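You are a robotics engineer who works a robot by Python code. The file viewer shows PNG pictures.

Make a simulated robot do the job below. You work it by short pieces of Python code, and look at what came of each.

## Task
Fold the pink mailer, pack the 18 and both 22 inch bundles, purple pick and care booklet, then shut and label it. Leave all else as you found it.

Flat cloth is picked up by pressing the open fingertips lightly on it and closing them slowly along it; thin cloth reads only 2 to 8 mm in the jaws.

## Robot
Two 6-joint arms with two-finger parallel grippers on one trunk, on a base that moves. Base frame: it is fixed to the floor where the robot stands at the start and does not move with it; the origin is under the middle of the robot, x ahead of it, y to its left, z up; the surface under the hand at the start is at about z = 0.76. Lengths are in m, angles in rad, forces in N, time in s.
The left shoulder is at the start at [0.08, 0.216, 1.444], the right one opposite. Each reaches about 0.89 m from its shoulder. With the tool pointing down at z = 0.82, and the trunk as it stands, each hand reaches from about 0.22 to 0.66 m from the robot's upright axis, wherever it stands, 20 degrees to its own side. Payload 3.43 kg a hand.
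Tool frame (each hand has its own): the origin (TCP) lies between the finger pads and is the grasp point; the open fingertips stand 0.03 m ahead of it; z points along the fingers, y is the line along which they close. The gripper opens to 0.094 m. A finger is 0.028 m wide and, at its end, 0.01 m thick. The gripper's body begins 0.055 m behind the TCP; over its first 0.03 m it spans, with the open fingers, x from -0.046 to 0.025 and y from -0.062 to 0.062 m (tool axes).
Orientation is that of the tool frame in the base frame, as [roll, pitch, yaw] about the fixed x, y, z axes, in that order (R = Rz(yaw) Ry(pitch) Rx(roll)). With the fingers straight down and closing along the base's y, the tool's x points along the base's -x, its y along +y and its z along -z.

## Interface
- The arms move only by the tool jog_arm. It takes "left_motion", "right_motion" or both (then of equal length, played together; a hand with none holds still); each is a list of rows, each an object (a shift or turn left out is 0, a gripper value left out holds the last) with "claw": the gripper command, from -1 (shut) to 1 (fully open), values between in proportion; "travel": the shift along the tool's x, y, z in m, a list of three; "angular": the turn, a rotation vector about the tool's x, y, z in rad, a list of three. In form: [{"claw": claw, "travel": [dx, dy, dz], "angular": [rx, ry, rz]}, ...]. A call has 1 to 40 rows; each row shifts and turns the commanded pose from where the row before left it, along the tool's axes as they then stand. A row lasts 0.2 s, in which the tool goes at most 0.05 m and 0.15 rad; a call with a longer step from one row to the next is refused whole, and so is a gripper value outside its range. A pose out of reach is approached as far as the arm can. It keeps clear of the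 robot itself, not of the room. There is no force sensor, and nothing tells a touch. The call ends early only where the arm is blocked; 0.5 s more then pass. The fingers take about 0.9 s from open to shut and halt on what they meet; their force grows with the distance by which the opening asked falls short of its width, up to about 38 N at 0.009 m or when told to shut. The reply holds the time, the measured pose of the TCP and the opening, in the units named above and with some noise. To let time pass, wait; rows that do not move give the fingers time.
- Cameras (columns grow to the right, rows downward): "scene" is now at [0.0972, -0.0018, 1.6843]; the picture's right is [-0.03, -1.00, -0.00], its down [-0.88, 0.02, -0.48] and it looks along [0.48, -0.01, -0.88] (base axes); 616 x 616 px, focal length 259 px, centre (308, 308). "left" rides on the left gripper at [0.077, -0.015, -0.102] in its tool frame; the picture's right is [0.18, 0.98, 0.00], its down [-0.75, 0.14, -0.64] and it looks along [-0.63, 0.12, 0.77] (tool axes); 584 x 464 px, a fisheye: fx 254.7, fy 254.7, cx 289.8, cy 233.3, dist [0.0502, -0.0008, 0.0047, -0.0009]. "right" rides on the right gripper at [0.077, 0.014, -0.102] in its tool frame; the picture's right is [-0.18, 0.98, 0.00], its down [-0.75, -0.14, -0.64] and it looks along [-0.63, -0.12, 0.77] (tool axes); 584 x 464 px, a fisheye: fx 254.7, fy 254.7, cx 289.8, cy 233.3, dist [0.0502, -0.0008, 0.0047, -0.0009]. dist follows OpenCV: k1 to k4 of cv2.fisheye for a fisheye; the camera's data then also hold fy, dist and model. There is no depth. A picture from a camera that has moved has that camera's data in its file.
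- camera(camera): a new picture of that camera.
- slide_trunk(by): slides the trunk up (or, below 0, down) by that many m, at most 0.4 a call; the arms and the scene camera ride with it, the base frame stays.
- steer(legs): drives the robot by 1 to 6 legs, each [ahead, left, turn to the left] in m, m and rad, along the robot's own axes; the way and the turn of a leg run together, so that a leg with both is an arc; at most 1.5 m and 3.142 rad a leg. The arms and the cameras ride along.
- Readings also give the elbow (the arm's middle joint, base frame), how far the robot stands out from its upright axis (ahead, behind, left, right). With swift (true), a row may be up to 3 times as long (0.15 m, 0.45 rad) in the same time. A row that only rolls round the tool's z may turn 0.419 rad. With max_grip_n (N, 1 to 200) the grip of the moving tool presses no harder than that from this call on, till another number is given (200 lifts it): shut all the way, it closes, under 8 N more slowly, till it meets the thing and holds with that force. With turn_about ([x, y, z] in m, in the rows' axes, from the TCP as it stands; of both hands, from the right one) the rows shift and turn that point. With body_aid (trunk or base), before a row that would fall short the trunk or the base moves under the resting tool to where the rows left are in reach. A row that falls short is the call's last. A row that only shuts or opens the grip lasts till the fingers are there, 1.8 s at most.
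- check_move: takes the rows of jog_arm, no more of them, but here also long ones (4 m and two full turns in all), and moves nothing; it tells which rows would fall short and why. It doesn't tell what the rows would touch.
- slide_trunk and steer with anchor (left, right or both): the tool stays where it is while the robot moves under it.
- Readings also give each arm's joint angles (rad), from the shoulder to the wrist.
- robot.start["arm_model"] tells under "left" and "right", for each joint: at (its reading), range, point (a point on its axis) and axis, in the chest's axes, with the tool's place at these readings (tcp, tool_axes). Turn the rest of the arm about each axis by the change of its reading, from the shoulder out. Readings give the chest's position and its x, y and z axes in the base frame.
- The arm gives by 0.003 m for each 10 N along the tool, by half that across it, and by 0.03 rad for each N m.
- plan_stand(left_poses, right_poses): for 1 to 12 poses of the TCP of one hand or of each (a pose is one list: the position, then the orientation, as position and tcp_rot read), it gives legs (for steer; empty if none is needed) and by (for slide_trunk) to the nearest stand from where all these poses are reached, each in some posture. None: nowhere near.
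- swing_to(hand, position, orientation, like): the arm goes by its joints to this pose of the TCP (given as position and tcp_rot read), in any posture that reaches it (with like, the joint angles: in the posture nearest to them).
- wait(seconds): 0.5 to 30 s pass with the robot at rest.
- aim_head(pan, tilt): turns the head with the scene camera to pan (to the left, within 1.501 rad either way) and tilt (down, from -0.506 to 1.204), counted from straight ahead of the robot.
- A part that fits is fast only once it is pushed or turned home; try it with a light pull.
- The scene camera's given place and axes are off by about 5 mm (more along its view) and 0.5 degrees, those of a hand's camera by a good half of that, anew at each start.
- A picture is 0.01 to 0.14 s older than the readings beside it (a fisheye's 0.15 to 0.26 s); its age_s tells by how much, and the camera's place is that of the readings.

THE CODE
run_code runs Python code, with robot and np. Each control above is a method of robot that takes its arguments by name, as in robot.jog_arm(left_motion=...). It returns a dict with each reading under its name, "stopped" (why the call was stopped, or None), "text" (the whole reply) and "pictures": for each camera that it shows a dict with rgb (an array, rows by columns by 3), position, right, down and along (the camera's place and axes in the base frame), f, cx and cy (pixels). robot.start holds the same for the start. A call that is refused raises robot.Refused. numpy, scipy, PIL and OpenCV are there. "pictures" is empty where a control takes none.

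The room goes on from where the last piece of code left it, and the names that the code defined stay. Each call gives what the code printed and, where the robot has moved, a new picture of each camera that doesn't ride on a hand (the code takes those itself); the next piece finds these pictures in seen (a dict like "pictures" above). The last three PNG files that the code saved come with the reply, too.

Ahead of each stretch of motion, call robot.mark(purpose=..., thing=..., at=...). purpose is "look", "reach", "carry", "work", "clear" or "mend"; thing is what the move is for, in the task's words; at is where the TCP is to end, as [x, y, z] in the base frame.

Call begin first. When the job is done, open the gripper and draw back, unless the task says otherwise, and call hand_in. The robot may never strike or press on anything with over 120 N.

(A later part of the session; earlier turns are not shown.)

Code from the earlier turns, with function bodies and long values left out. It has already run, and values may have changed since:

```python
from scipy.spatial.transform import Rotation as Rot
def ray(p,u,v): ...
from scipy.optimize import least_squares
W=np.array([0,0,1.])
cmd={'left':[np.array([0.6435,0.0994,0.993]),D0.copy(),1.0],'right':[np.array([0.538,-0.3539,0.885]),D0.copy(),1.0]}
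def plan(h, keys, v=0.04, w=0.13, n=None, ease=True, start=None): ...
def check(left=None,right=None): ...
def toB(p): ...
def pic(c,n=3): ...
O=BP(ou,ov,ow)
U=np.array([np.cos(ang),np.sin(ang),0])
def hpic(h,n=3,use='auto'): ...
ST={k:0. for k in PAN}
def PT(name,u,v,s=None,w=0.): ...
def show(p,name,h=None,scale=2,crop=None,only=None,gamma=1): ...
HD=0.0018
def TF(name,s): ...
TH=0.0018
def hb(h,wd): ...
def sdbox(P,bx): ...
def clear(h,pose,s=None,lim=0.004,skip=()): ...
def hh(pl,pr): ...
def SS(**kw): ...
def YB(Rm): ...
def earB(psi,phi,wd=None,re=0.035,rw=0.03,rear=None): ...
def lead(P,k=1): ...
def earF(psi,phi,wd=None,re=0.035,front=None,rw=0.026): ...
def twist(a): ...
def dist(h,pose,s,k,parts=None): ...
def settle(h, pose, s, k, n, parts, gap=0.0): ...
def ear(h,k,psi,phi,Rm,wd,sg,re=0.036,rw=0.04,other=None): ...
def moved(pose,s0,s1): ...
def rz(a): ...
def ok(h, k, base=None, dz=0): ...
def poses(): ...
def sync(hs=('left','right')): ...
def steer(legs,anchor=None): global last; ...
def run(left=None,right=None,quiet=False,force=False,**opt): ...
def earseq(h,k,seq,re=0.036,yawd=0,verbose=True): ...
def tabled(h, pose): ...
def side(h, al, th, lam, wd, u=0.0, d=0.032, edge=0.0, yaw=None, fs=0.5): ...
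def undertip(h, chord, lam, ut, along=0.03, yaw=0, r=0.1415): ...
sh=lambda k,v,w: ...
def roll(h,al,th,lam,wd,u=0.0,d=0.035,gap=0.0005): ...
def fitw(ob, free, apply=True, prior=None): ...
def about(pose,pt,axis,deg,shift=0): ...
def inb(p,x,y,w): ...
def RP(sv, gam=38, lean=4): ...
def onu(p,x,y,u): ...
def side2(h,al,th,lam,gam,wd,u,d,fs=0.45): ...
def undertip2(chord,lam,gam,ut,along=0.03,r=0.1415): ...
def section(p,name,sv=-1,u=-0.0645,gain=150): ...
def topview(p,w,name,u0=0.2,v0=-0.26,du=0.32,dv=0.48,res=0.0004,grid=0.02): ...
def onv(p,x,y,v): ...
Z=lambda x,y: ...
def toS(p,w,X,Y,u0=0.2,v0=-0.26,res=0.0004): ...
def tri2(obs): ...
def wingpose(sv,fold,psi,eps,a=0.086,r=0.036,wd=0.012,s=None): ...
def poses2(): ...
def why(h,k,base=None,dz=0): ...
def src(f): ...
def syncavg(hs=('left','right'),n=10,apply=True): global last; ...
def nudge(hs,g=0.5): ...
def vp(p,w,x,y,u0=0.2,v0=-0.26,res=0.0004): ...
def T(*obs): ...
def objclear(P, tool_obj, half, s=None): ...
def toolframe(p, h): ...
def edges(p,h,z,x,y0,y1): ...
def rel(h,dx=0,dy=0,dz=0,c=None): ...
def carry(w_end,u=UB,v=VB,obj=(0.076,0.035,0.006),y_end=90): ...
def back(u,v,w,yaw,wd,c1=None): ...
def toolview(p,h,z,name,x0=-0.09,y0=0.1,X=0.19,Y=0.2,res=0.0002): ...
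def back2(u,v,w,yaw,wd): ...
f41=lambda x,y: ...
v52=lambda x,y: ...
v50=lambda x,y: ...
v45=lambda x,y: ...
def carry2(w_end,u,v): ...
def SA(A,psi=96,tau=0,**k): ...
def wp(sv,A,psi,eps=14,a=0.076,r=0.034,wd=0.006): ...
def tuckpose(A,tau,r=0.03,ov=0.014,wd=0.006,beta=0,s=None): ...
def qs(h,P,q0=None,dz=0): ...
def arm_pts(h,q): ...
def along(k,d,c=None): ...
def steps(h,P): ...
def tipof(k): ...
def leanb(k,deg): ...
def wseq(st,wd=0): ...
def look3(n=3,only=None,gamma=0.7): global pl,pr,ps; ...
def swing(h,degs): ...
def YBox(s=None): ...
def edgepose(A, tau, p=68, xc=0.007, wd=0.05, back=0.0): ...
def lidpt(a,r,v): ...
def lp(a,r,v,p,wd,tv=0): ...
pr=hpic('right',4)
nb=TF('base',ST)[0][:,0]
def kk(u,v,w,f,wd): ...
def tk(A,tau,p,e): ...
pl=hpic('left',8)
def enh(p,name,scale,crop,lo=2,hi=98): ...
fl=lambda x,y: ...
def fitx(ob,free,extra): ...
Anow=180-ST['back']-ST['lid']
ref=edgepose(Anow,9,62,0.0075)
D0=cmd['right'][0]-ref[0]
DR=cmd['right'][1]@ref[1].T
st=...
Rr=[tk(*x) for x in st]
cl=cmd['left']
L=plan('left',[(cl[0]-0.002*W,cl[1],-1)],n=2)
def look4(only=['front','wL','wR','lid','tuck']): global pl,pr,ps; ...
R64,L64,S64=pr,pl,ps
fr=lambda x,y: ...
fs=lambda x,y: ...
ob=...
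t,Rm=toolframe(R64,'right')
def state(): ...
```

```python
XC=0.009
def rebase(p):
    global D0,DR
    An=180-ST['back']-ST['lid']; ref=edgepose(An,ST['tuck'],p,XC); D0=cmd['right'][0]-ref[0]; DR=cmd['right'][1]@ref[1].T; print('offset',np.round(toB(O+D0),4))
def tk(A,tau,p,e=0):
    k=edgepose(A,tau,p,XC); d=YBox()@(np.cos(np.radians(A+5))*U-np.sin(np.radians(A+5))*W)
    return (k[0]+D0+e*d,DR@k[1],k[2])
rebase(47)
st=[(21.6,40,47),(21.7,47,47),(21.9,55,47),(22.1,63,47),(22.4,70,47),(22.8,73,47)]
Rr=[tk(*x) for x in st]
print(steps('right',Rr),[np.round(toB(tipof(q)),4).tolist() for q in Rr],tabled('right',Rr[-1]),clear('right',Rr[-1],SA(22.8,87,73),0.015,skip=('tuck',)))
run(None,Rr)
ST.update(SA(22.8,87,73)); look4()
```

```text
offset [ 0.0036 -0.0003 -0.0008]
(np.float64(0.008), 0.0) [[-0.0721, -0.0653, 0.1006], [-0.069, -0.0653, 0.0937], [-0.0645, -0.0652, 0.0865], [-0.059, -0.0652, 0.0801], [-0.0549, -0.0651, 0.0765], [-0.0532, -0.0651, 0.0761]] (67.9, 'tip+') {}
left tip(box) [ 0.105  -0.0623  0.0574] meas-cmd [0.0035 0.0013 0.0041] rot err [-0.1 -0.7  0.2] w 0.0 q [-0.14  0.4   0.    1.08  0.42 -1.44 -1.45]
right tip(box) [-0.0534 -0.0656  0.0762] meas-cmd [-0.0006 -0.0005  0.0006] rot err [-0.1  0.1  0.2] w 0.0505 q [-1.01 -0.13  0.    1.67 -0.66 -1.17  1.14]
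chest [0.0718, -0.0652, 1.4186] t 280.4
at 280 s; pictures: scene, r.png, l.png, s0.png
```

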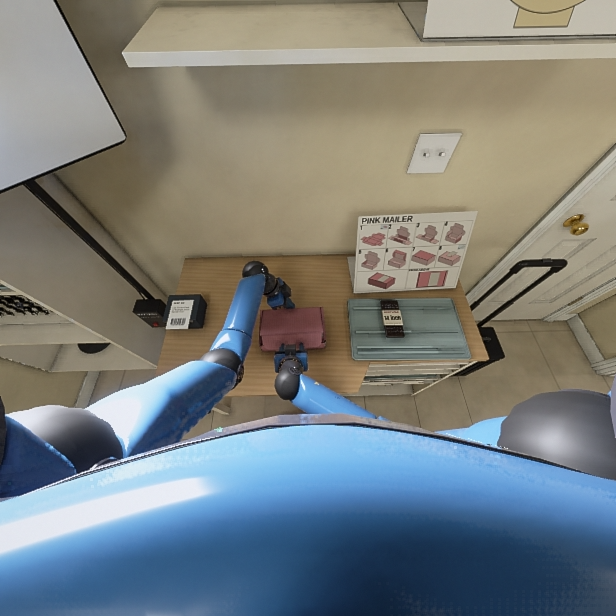

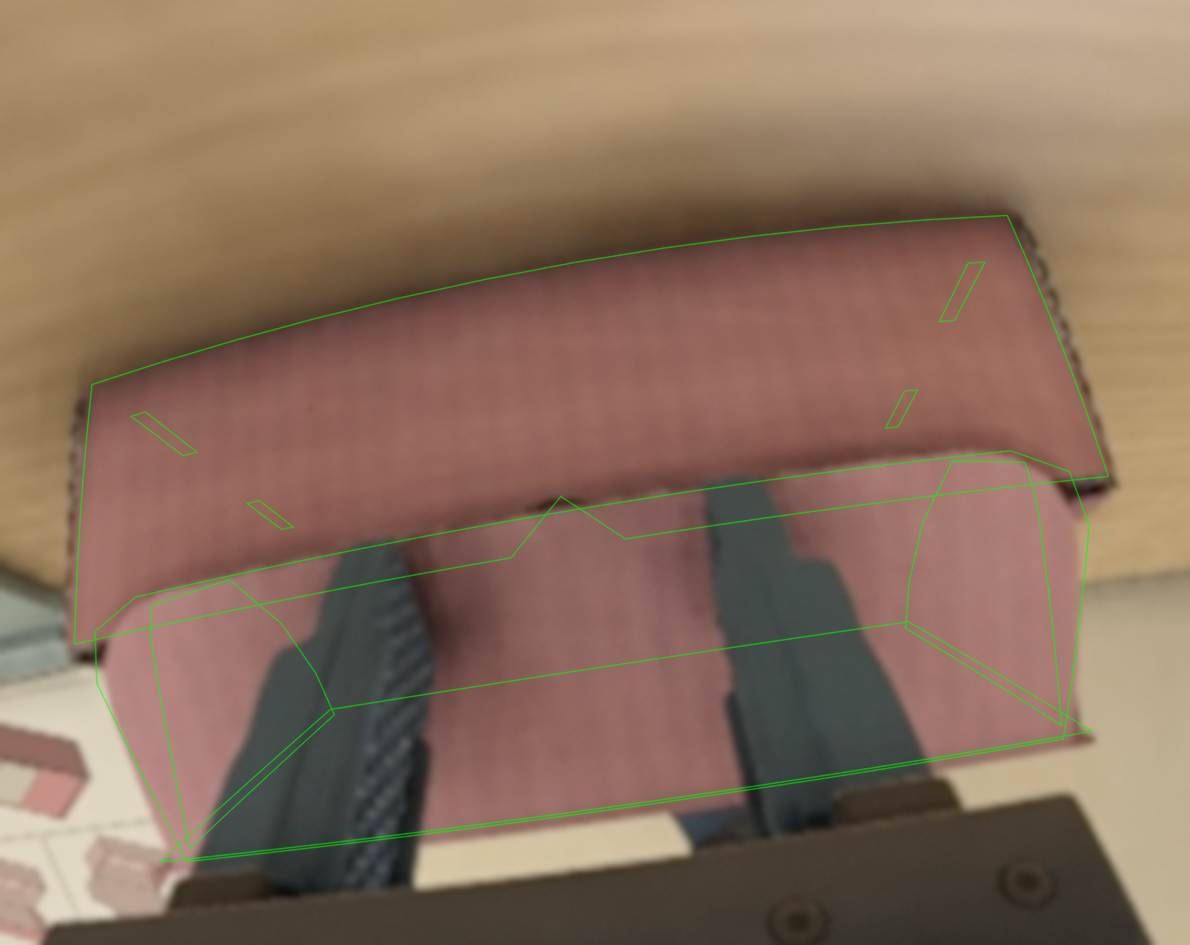

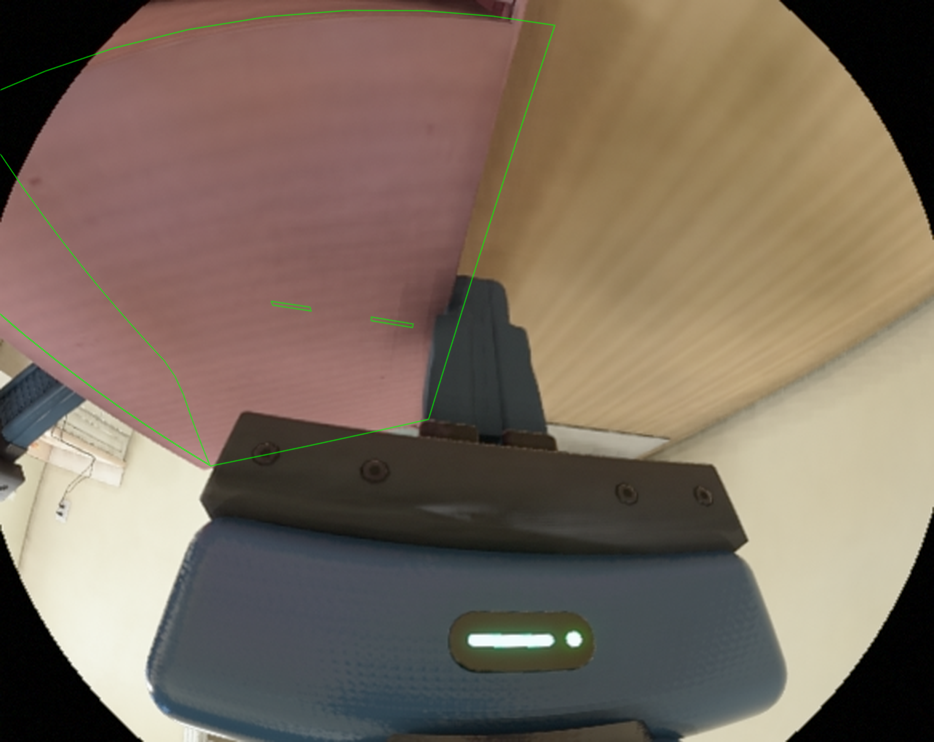

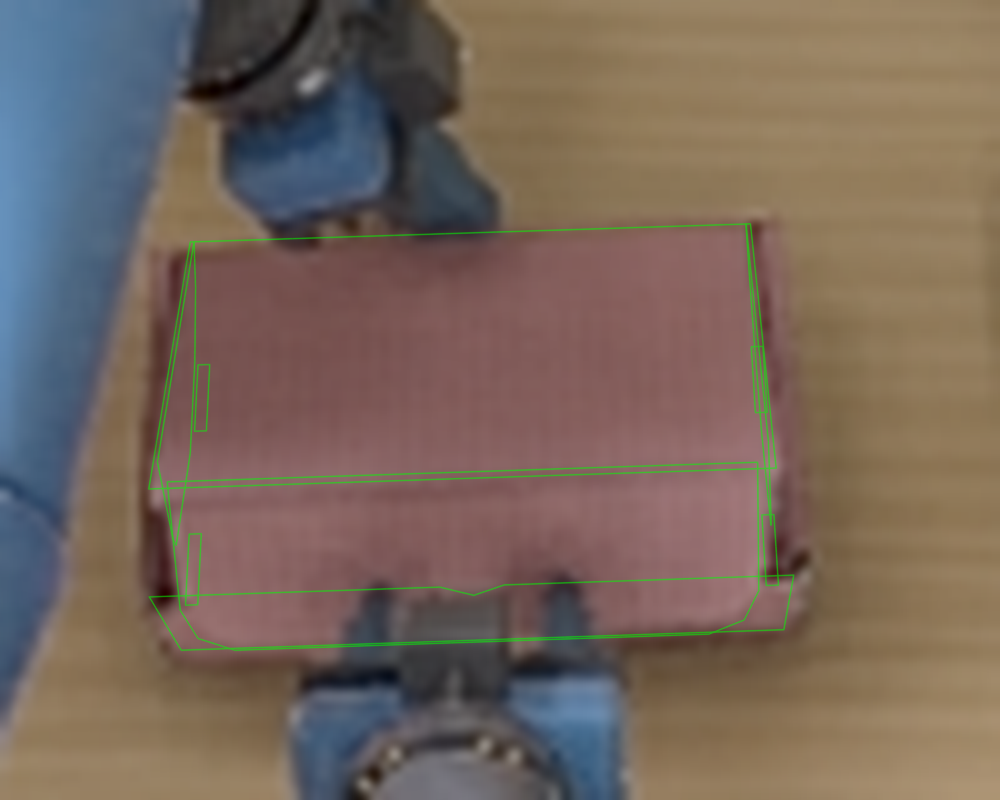

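```python
st=[(23.8,74,47),(26.5,77.5,48),(29.5,81.5,50),(32.3,85.5,52),(33.3,87,53)]
Rr=[tk(*x) for x in st]
print(steps('right',Rr),[np.round(toB(tipof(q)),4).tolist() for q in Rr])
run(None,Rr)
ST.update(SA(33,87,89)); ST['du']-=0.002; look4()
```

```text
(np.float64(0.008), 0.035) [[-0.0523, -0.0651, 0.0782], [-0.0495, -0.0651, 0.0835], [-0.0461, -0.0651, 0.0894], [-0.0425, -0.065, 0.0947], [-0.0411, -0.065, 0.0965]]
left tip(box) [ 0.105  -0.0623  0.0574] meas-cmd [0.0035 0.0013 0.0041] rot err [-0.1 -0.7  0.2] w 0.0 q [-0.14  0.4   0.    1.08  0.42 -1.44 -1.45]
right tip(box) [-0.0415 -0.0648  0.0965] meas-cmd [-0.0008  0.0001  0.0004] rot err [0.1 0.  0.3] w 0.0505 q [-0.93 -0.09  0.    1.74 -0.52 -1.26  0.97]
chest [0.0718, -0.0652, 1.4186] t 281.8
at 282 s; pictures: scene, r.png, l.png, s0.png
```

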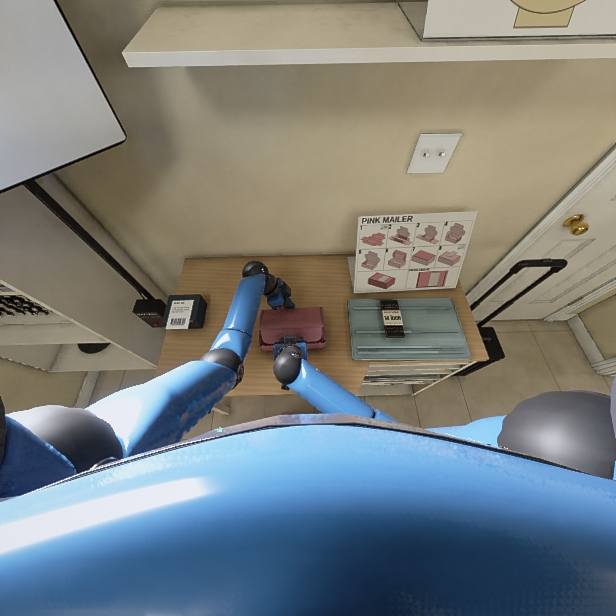

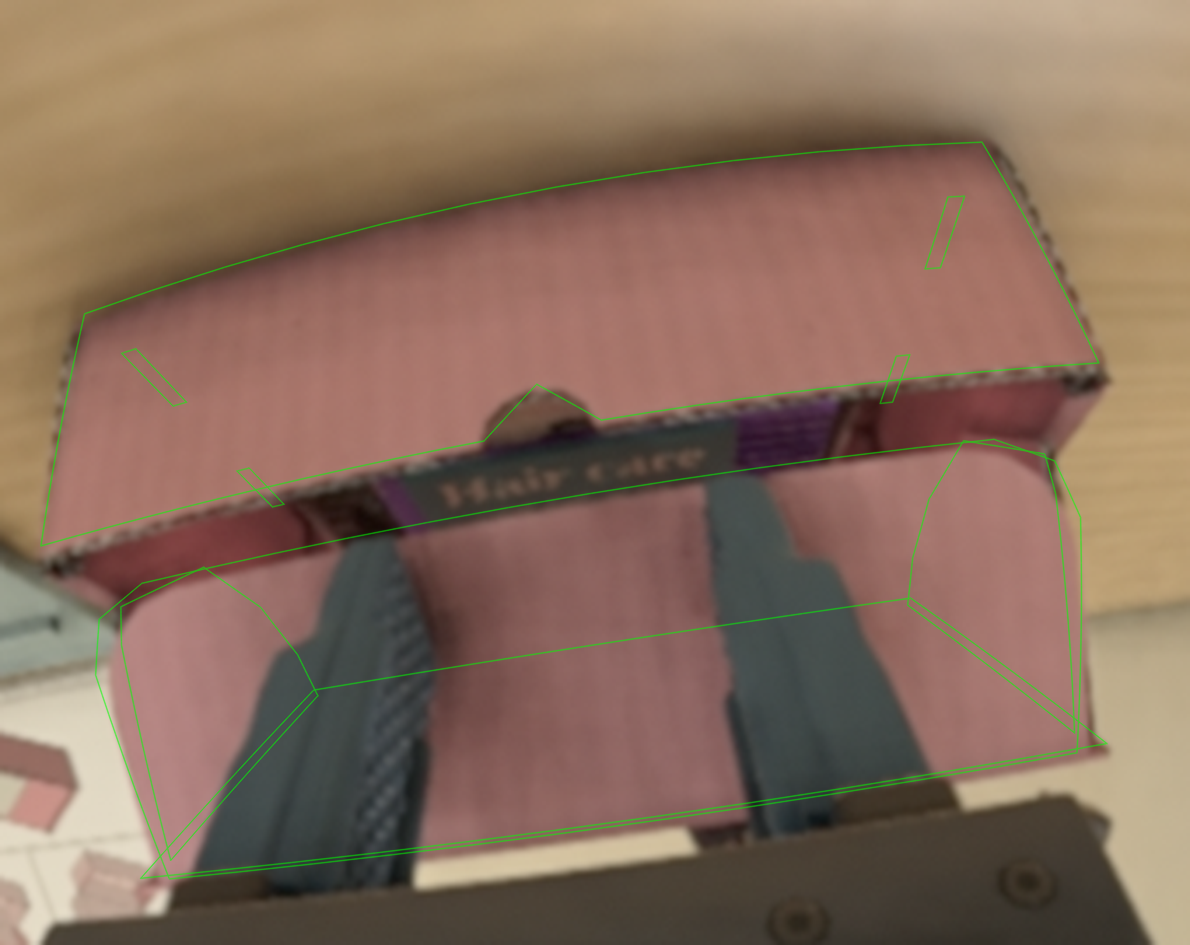

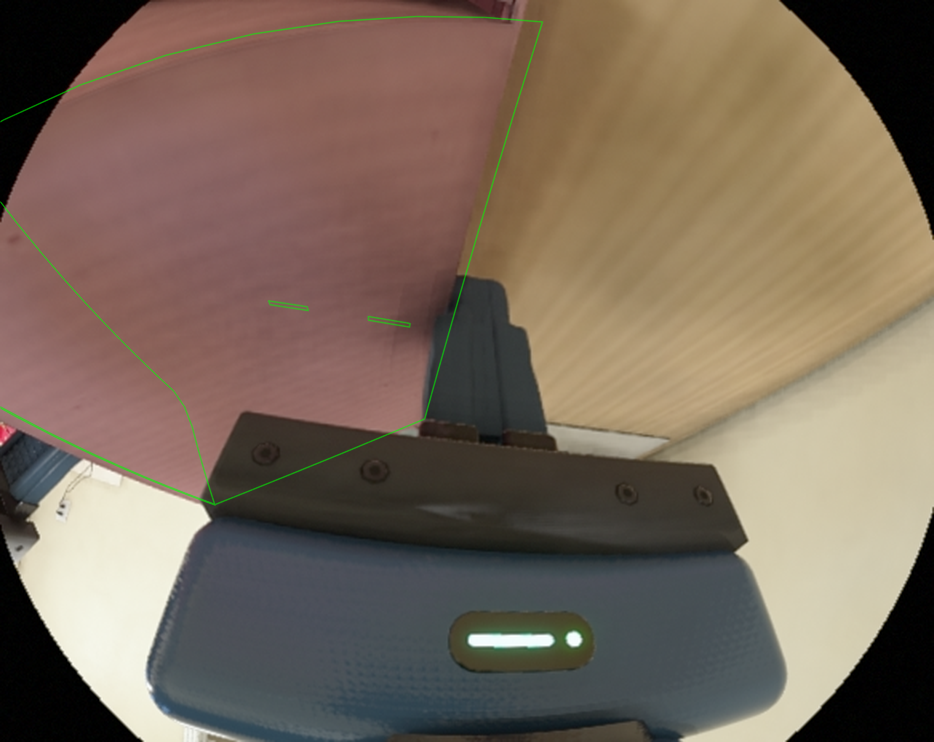

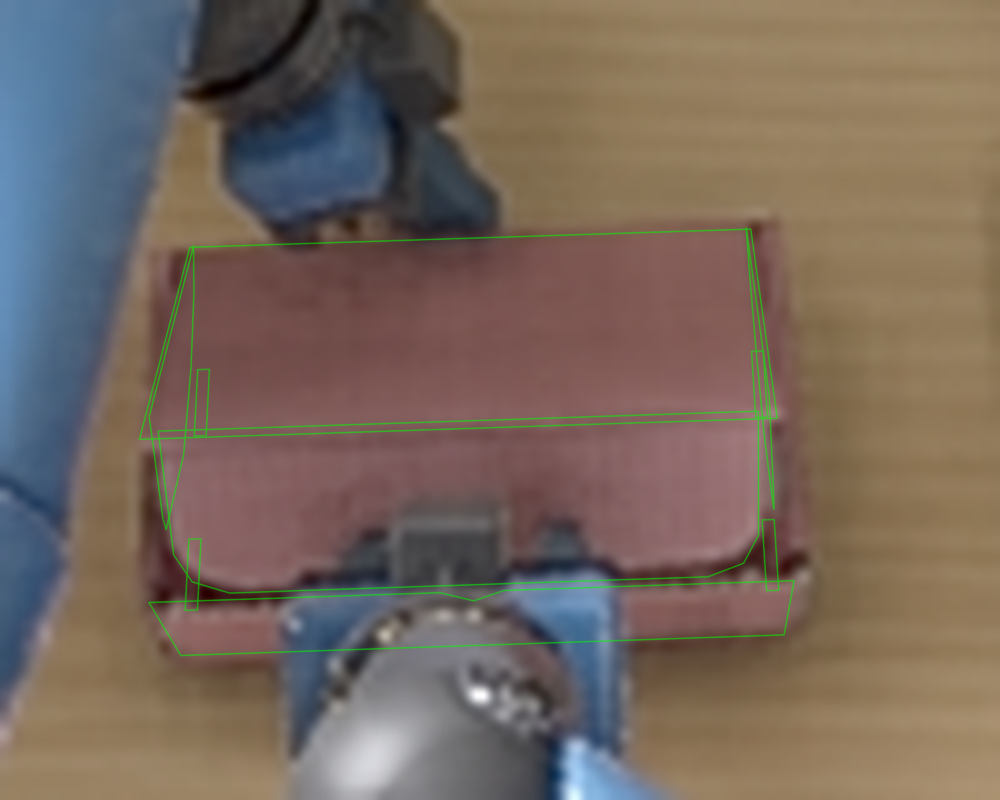

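```python
R65,L65,S65=pr,pl,ps
ob=[(R65,'front',-0.135,-0.11,*fr(48,562),-TH/2),(R65,'front',-0.135,0.11,*fr(1100,376),-TH/2),(R65,'front',-0.0675,-0.11,*fr(76,322),-TH/2),(R65,'front',-0.0675,0.11,*fr(992,148),-TH/2),
(R65,'front',-0.135,-0.011,*fr(486,452),-TH/2),(R65,'front',-0.135,0.011,*fr(597,432),-TH/2),
(R65,'lid',0.265,0.103,*fr(1108,752),-TH),(R65,'lid',0.265,-0.103,*fr(140,888),-TH),(S65,'lid',0.265,0.103,*fs(143,450),-TH),(S65,'lid',0.265,-0.103,*fs(780,416),-TH),
(S65,'lid',0.135,0.103,*fs(186,252),-TH),(S65,'lid',0.135,-0.103,*fs(750,223),-TH),(R65,'tuck',0.329,0.0,*fr(550,508),-TH),(S65,'tuck',0.329,0.08,*fs(228,588),-TH),(S65,'tuck',0.329,-0.08,*fs(705,562),-TH)]
t,Rm=toolframe(R65,'right')
def updist(s):
    Rt,tt=TF('tuck',s); return Rt.T@(t+Rm@np.array([-0.0125,0,0.0285])-tt)
fitx(ob,['du','dv','yaw','lid','back','front','tuck'],lambda s:[(s['back']-88.5)/1.5,(s['front']-85)/1,(updist(s)[2]+TH+0.002)/0.0015])
state(); print('contact on flap',np.round(updist(ST)-[0.265,0,0],4))
show(R65,'r.png',scale=3.5,crop=(130,30,470,300),only=['front','lid','tuck'],gamma=.7)
```

```text
{'du': 0.0327, 'dv': -0.0643, 'yaw': 0.7262, 'lid': 55.6914, 'back': 90.9747, 'front': 87.4806, 'tuck': 91.6945} res [ 0.4 -2.7 -2.2 -1.5  3.1 -1.3 -3.5 -1.2 -0.1 -0.6  1.1 -0.8 -0.4  0.8
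  1.2  0.1 -0.4 -1.6 -0.2 -0.5  0.3 -0.7  0.   0.1 -0.5 -1.1  0.3  0.3
  0.4  1.1  1.6  2.5 -0.4]
A 33.3 tau 91.7 hinge [ 0.0991 -0.0634  0.0661] wall top [-0.0359 -0.0652  0.0661] flap tip [-0.0431 -0.0652  0.083 ] in tool [ 0.009  -0.0005  0.0406]
contact on flap [ 0.0395  0.0006 -0.0043]
at 282 s; pictures: r.png
```

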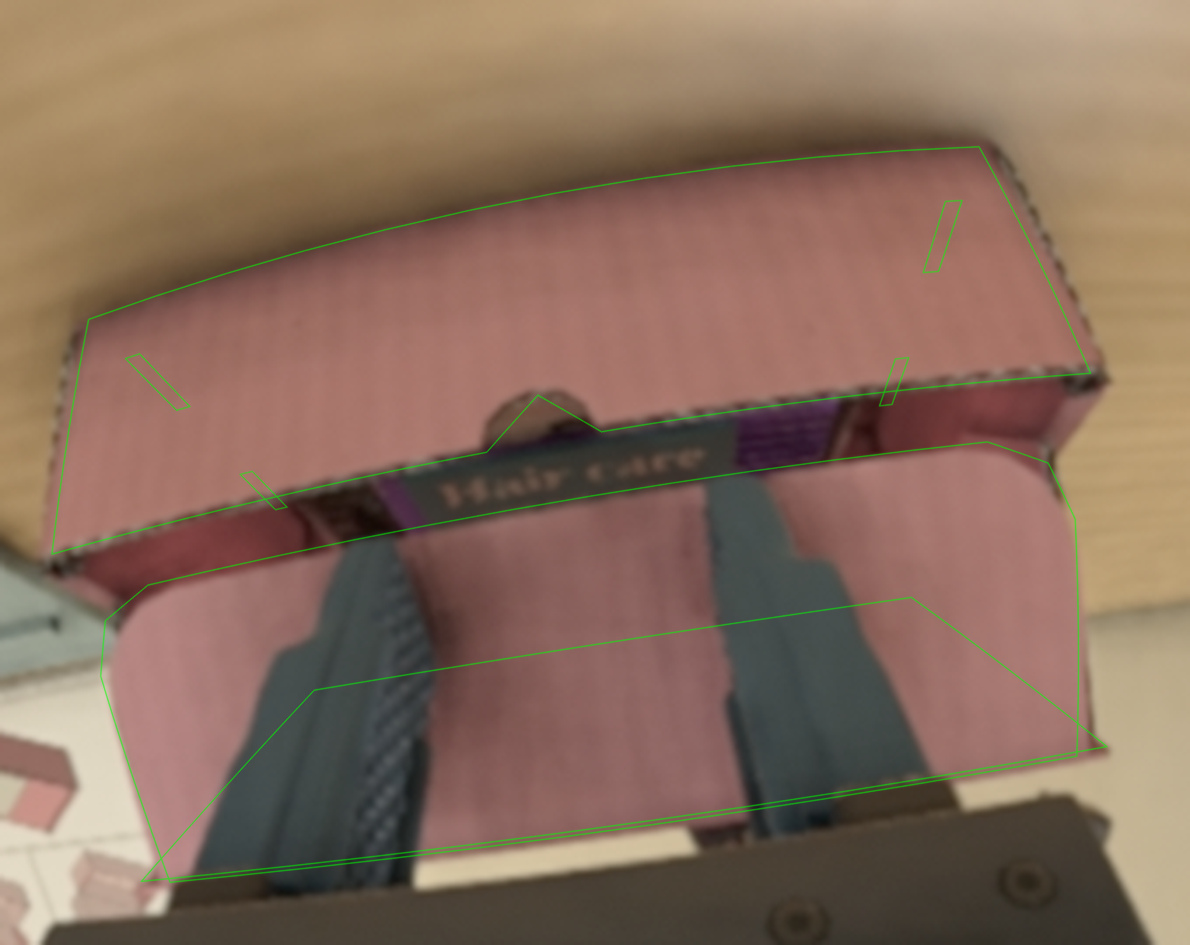

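```python
PIV=np.array([-0.010,0,0.026]); Rt,tt=TF('tuck',ST); pv=Rt.T@(t+Rm@PIV-tt); print(np.round(pv,4))
offc=cmd['right'][0]+cmd['right'][1]@PIV-(t+Rm@PIV); Rc0=cmd['right'][1].copy(); p0=53
def solve(u,w):
    def f(x): return (toB(PT('tuck',0.329,0,SA(x[0],87,x[1]),-TH))[[0,2]]-[u,w])*1000
    return least_squares(f,[28,98]).x
def tp(u,w,p,dx=0):
    A,tau=solve(u,w); Rt,tt=TF('tuck',SA(A,87,tau)); ax=TF('base',ST)[0][:,1]
    Rn=Rot.from_rotvec(ax*np.radians(p-p0)).as_matrix()@Rc0
    return (Rt@pv+tt+offc-Rn@PIV+dx*nb,Rn,cmd['right'][2])
keys=[(-0.041,0.0825,53),(-0.0355,0.080,54),(-0.0305,0.075,56),(-0.0292,0.068,59),(-0.0292,0.063,62)]
print([np.round(solve(u,w),1).tolist() for u,w,p in keys])
Rr=[tp(*k) for k in keys]; print(steps('right',Rr))
A,tau=solve(*keys[-1][:2]); print(clear('right',Rr[-1],SA(A,87,tau),0.012,skip=('tuck',)))
run(None,Rr)
ST.update(SA(A,87,tau)); look4()
```

```text
[ 0.3059  0.0005 -0.0076]
[[33.6, 93.8], [33.7, 99.3], [32.4, 104.3], [29.5, 105.8], [27.3, 105.8]]
(np.float64(0.006), 0.052)
{'front:tip+': 11.0, 'front:tip-': 10.8}
left tip(box) [ 0.1044 -0.0642  0.0573] meas-cmd [ 0.003  -0.0006  0.0039] rot err [-0.3 -0.6  0.1] w 0.0 q [-0.14  0.4   0.    1.08  0.42 -1.44 -1.45]
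right tip(box) [-0.0365 -0.0657  0.078 ] meas-cmd [ 0.0001 -0.0007 -0.    ] rot err [-0.1  0.2 -0. ] w 0.0505 q [-0.85 -0.02  0.    1.68 -0.36 -1.34  0.86]
chest [0.072, -0.0653, 1.4186] t 283.1
at 283 s; pictures: scene, r.png, l.png, s0.png
```

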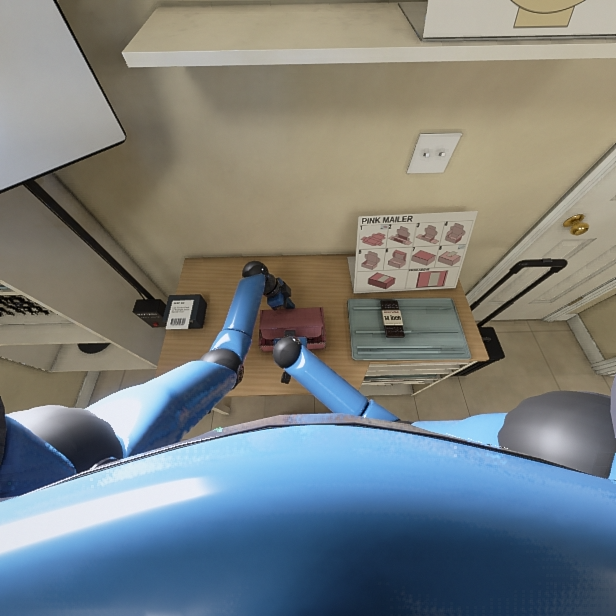

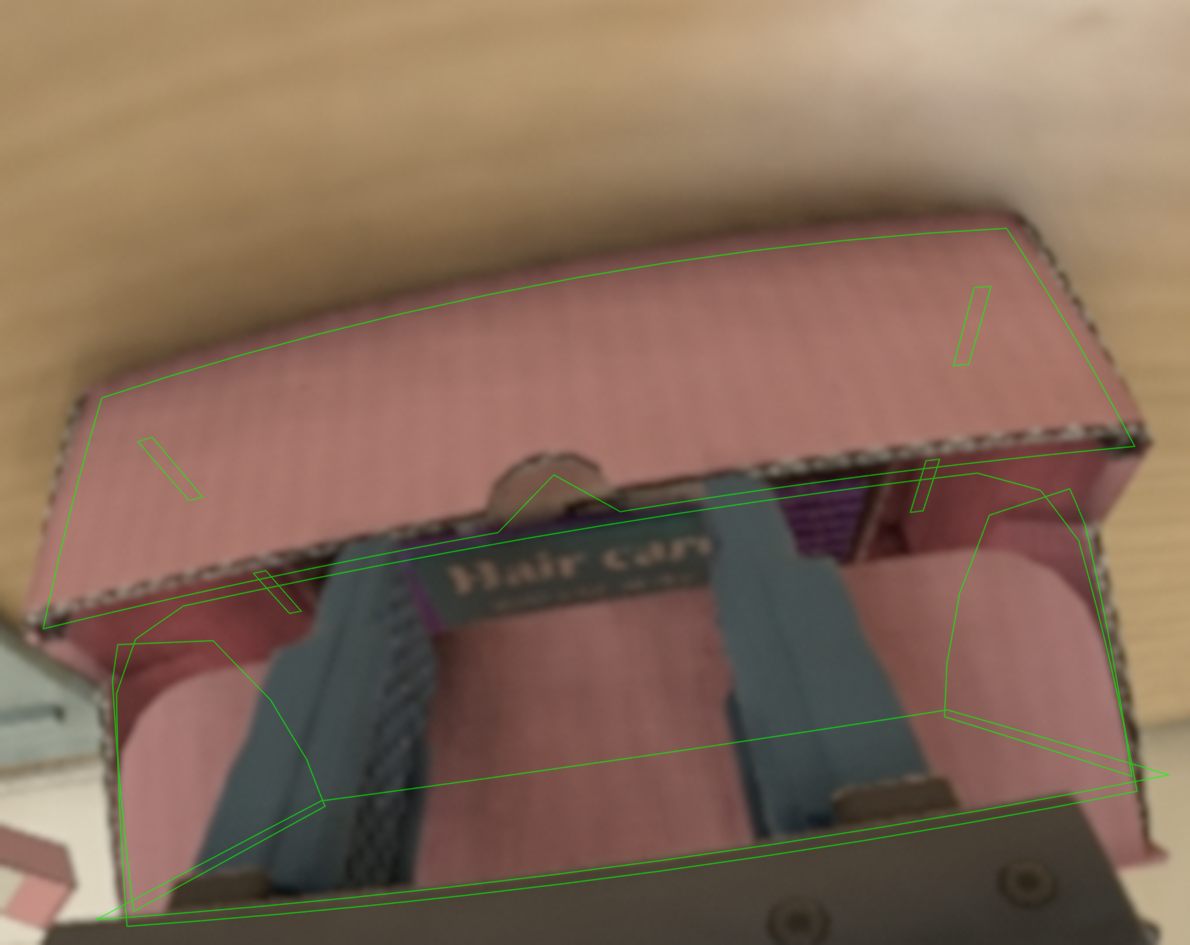

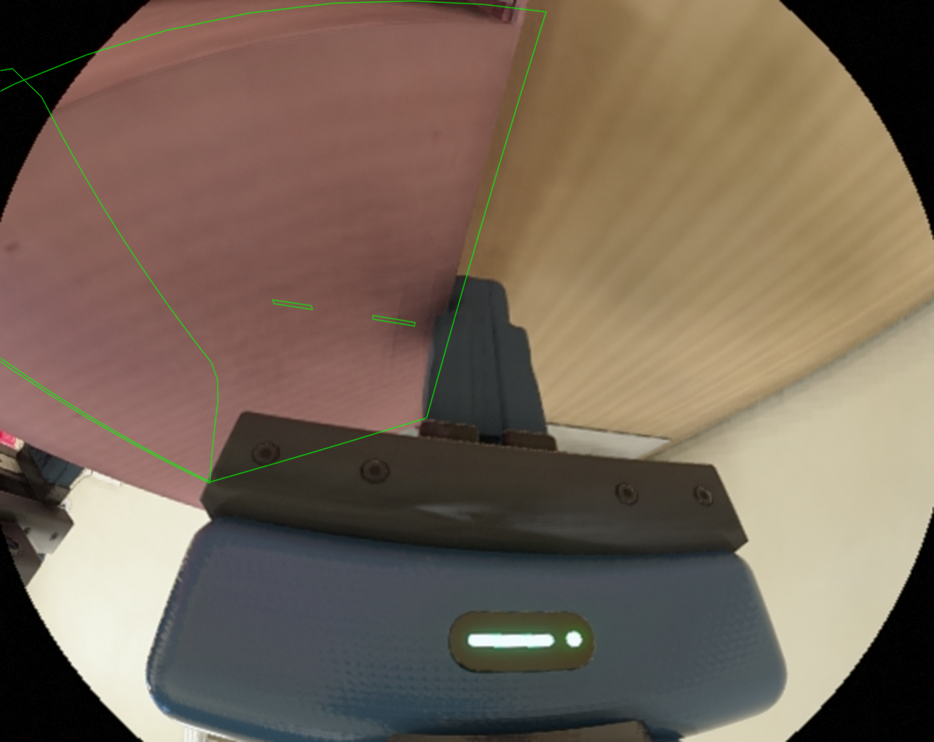

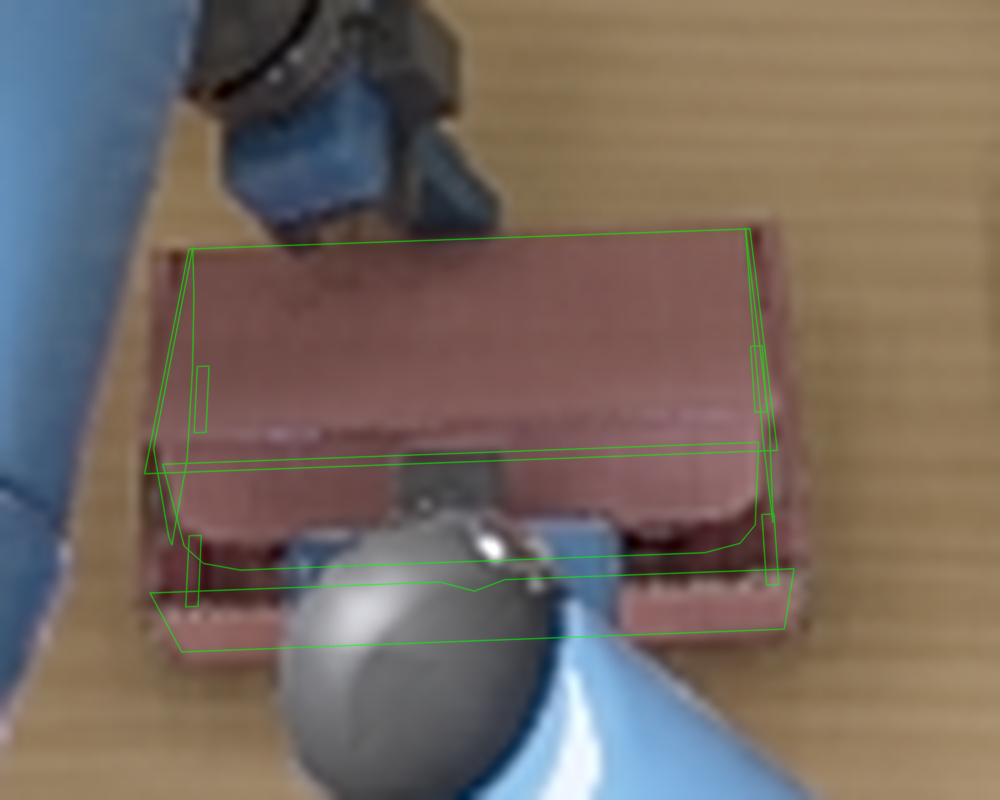

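```python
R66,L66,S66=pr,pl,ps
ob=[(R66,'front',-0.135,-0.11,*fr(32,622),-TH/2),(R66,'front',-0.135,0.11,*fr(1143,430),-TH/2),(R66,'front',-0.0675,-0.11,*fr(85,397),-TH/2),(R66,'front',-0.0675,0.11,*fr(1020,216),-TH/2),
(R66,'front',-0.135,-0.011,*fr(490,522),-TH/2),(R66,'front',-0.135,0.011,*fr(612,497),-TH/2),
(R66,'lid',0.265,0.103,*fr(1168,857),-TH),(S66,'lid',0.265,0.103,*fs(143,443),-TH),(S66,'lid',0.265,-0.103,*fs(780,410),-TH),
(S66,'lid',0.135,0.103,*fs(186,254),-TH),(S66,'lid',0.135,-0.103,*fs(750,225),-TH),(R66,'tuck',0.329,0.0,*fr(560,610),-TH),(S66,'tuck',0.329,0.08,*fs(228,541),-TH),(S66,'tuck',0.329,-0.08,*fs(705,517),-TH)]
t,Rm=toolframe(R66,'right')
fitx(ob,['du','dv','yaw','lid','back','front','tuck'],lambda s:[(s['back']-89)/1.5,(s['front']-85)/1,(updist(s)[2]+TH+0.002)/0.002])
state(); print('contact on flap',np.round(updist(ST)-[0.265,0,0],4))
tl,Rl=toolframe(L66,'left')
for z in (-0.055,-0.058):
    for x,y in ((305,517),(893,582)):
        d=Rl.T@ray(L66,x/2,y/2); o_=Rl.T@(np.array(L66['position'])-tl); print(z,np.round(o_+d*(z-o_[2])/d[2],4))
for x,y in ((252,625),(935,677),(185,850),(983,850),(262,655),(925,695)):
    d=Rl.T@ray(L66,x/2,y/2); o_=Rl.T@(np.array(L66['position'])-tl); print((x,y),[np.round(o_+d*(X-o_[0])/d[0],4).tolist() for X in (0.012,0.025)])
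show(R66,'r.png',scale=3.5,crop=(130,30,470,300),only=['front','lid','tuck'],gamma=.7)
```

```text
{'du': 0.0304, 'dv': -0.0647, 'yaw': 1.2447, 'lid': 56.7952, 'back': 89.3502, 'front': 86.5254, 'tuck': 110.66} res [-0.7  0.1 -0.8 -0.4  2.5 -1.1 -3.9 -0.6 -0.8 -0.6 -0.1  0.2  0.5  1.3
 -0.3 -0.7 -0.  -0.3  0.2 -0.6 -0.1 -0.1  2.8 -1.7  1.   0.7  0.3  0.9
  0.2  1.5 -1.1]
A 33.9 tau 110.7 hinge [ 0.0986 -0.0632  0.0661] wall top [-0.0394 -0.0662  0.0661] flap tip [-0.0239 -0.0659  0.0762] in tool [-0.0109 -0.0003  0.0381]
contact on flap [ 0.0558  0.0004 -0.006 ]
-0.055 [ 0.0242 -0.0453 -0.055 ]
-0.055 [ 0.0247  0.0448 -0.055 ]
-0.058 [ 0.0277 -0.0433 -0.058 ]
-0.058 [ 0.0281  0.0406 -0.058 ]
(252, 625) [[0.012, -0.0522, -0.0663], [0.025, -0.045, -0.073]]
(935, 677) [[0.012, 0.0598, -0.0664], [0.025, 0.0442, -0.0731]]
(185, 850) [[0.012, -0.0499, -0.0977], [0.025, -0.0431, -0.098]]
(983, 850) [[0.012, 0.0562, -0.0977], [0.025, 0.0413, -0.098]]
(262, 655) [[0.012, -0.0488, -0.0705], [0.025, -0.0423, -0.0764]]
(925, 695) [[0.012, 0.0554, -0.0698], [0.025, 0.0407, -0.0758]]
at 283 s; pictures: r.png
```

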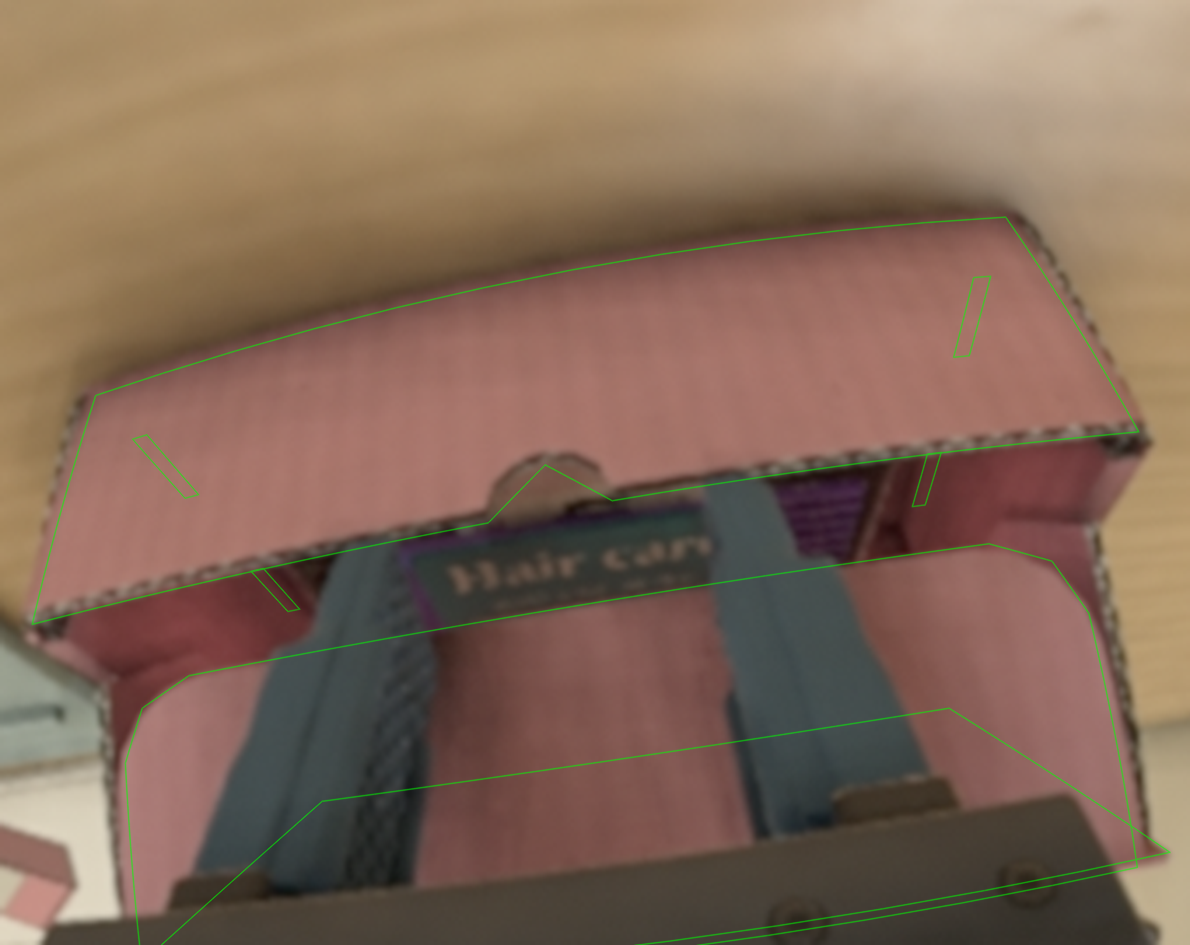

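```python
hb0=hb
def hb(h,wd):
    B=hb0(h,wd); B['body']=((-.025,.025),(-max(.046,wd/2+.015),max(.046,wd/2+.015)),(-.115,-.055)); return B
ax=TF('base',ST)[0][:,1]; Hp=PT('lid',0.135,0,ST,-HD)-0.003*nb-0.003*W
cL=tuple(cmd['left']); tl,Rl=toolframe(L66,'left'); HpA=PT('lid',0.135,0,ST,-HD)-0.001*W
for d in (15,20,23,26,30,34):
    k=about((tl,Rl,-1),HpA,ax,-d); print(d,round(dist('left',k,ST,'lid',['body','bump','cam'])*1000,1),hh(k,tuple(cmd['right'])))
L=[about(cL,Hp,ax,-d) for d in (3,9,16,21,23)]
print(check(L+[about(cL,Hp,ax,-d) for d in (29,36,42)],None))
robot.mark(purpose='work',thing='lid of the pink mailer',at=[float(x) for x in about(cL,Hp,ax,-34)[0]])
run(L,None); look4()
```

```text
15 10.9 (0.065, ('body', 'bump'))
20 4.7 (0.054, ('body', 'bump'))
23 1.2 (0.047, ('body', 'bump'))
26 -0.7 (0.042, ('body', 'bump'))
30 -4.6 (0.031, ('wrist', 'bump'))
34 -7.8 (0.02, ('wrist', 'bump'))
every row is in reach
left tip(box) [ 0.1075 -0.0628  0.0594] meas-cmd [0.0028 0.0006 0.0032] rot err [-0.  -0.2  0. ] w 0.0 q [-0.17  0.16  0.    1.39  0.38 -1.13 -1.55]
right tip(box) [-0.0343 -0.0651  0.0792] meas-cmd [ 0.0022 -0.0001  0.0012] rot err [-0.1  0.2 -0. ] w 0.0501 q [-0.85 -0.02  0.    1.68 -0.36 -1.34  0.86]
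chest [0.0715, -0.0654, 1.4186] t 284.4
at 284 s; pictures: scene, r.png, l.png, s0.png
```

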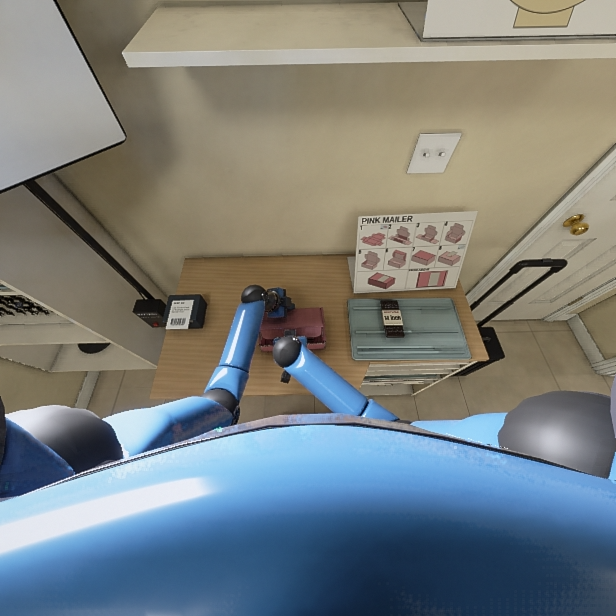

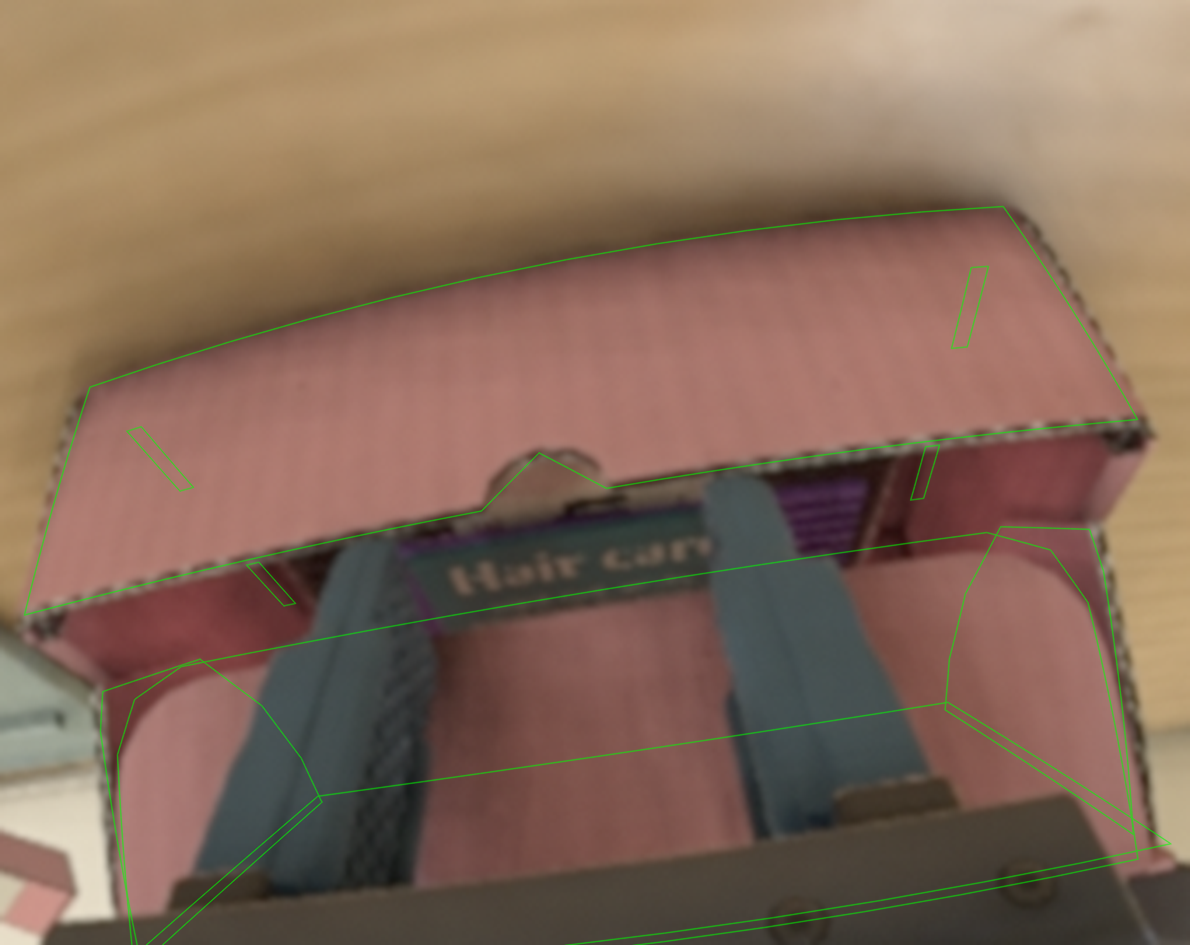

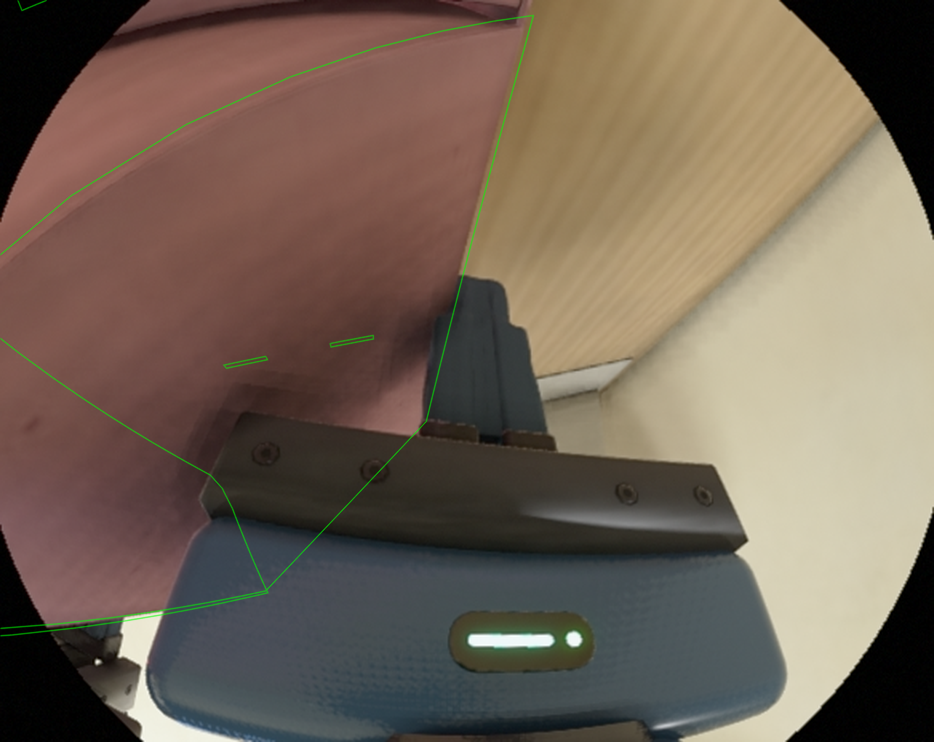

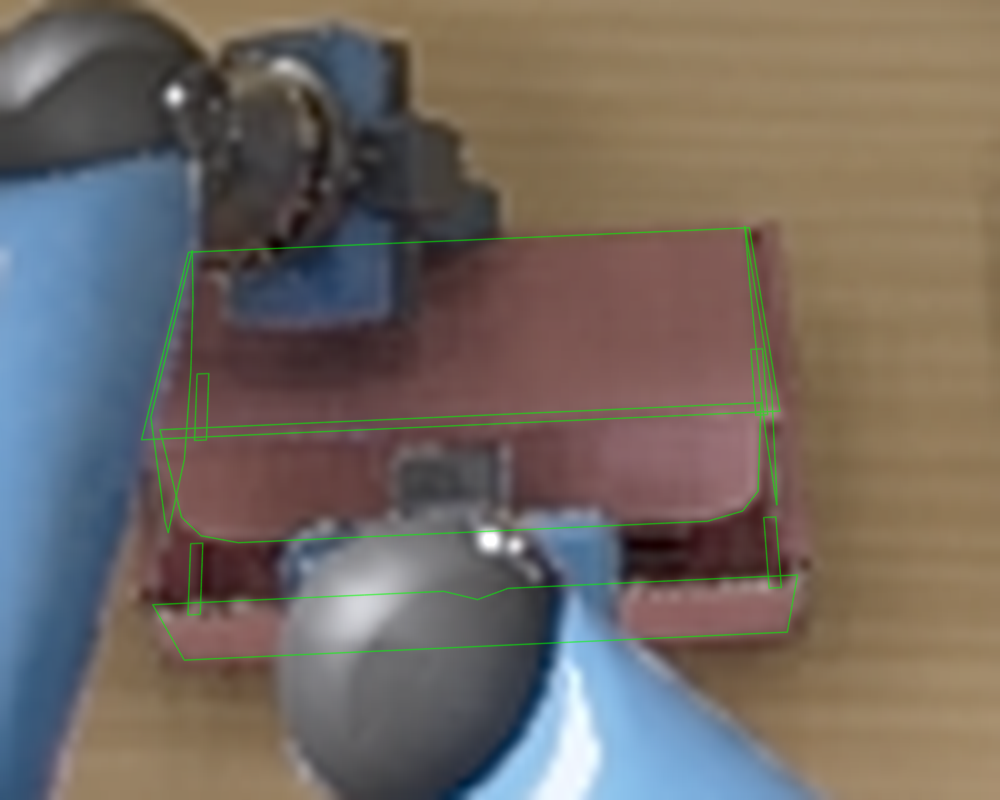

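```python
cR=tuple(cmd['right'])
dd=[25,28,31.5,35,37]
L=[about(cL,Hp,ax,-d) for d in dd]
sh_=[(0.0003,0.0005),(0.0015,0.002),(0.0035,0.0035),(0.0055,0.0045),(0.0065,0.005)]
Rr=[leanb((cR[0]-a*nb-b*W,cR[1],cR[2]),0) for a,b in sh_]
Rr=[about(k,k[0]+k[1]@PIV,ax,-1.0*(i+1)) for i,k in enumerate(Rr)]
print([hh(a,b) for a,b in zip(L,Rr)],clear('right',Rr[-1],ST,0.012,skip=('tuck',)))
run(L,Rr)
ST.update(SA(23,87,103)); look4()
```

```text
[(0.044, ('body', 'bump')), (0.04, ('wrist', 'bump')), (0.034, ('wrist', 'bump')), (0.028, ('wrist', 'bump')), (0.025, ('wrist', 'bump'))] {'front:tip+': 6.9, 'front:tip-': 7.0}
left tip(box) [ 0.109  -0.0627  0.064 ] meas-cmd [0.003  0.0007 0.0053] rot err [-0.  -0.2 -0. ] w 0.0 q [-0.19  0.04  0.    1.46  0.38 -0.87 -1.64]
right tip(box) [-0.0425 -0.0658  0.0721] meas-cmd [-0.0002 -0.0007 -0.0004] rot err [-0.1  0.1  0.2] w 0.0501 q [-0.9  -0.06  0.    1.67 -0.45 -1.26  0.94]
chest [0.0707, -0.067, 1.4181] t 285.9
at 286 s; pictures: scene, r.png, l.png, s0.png
```

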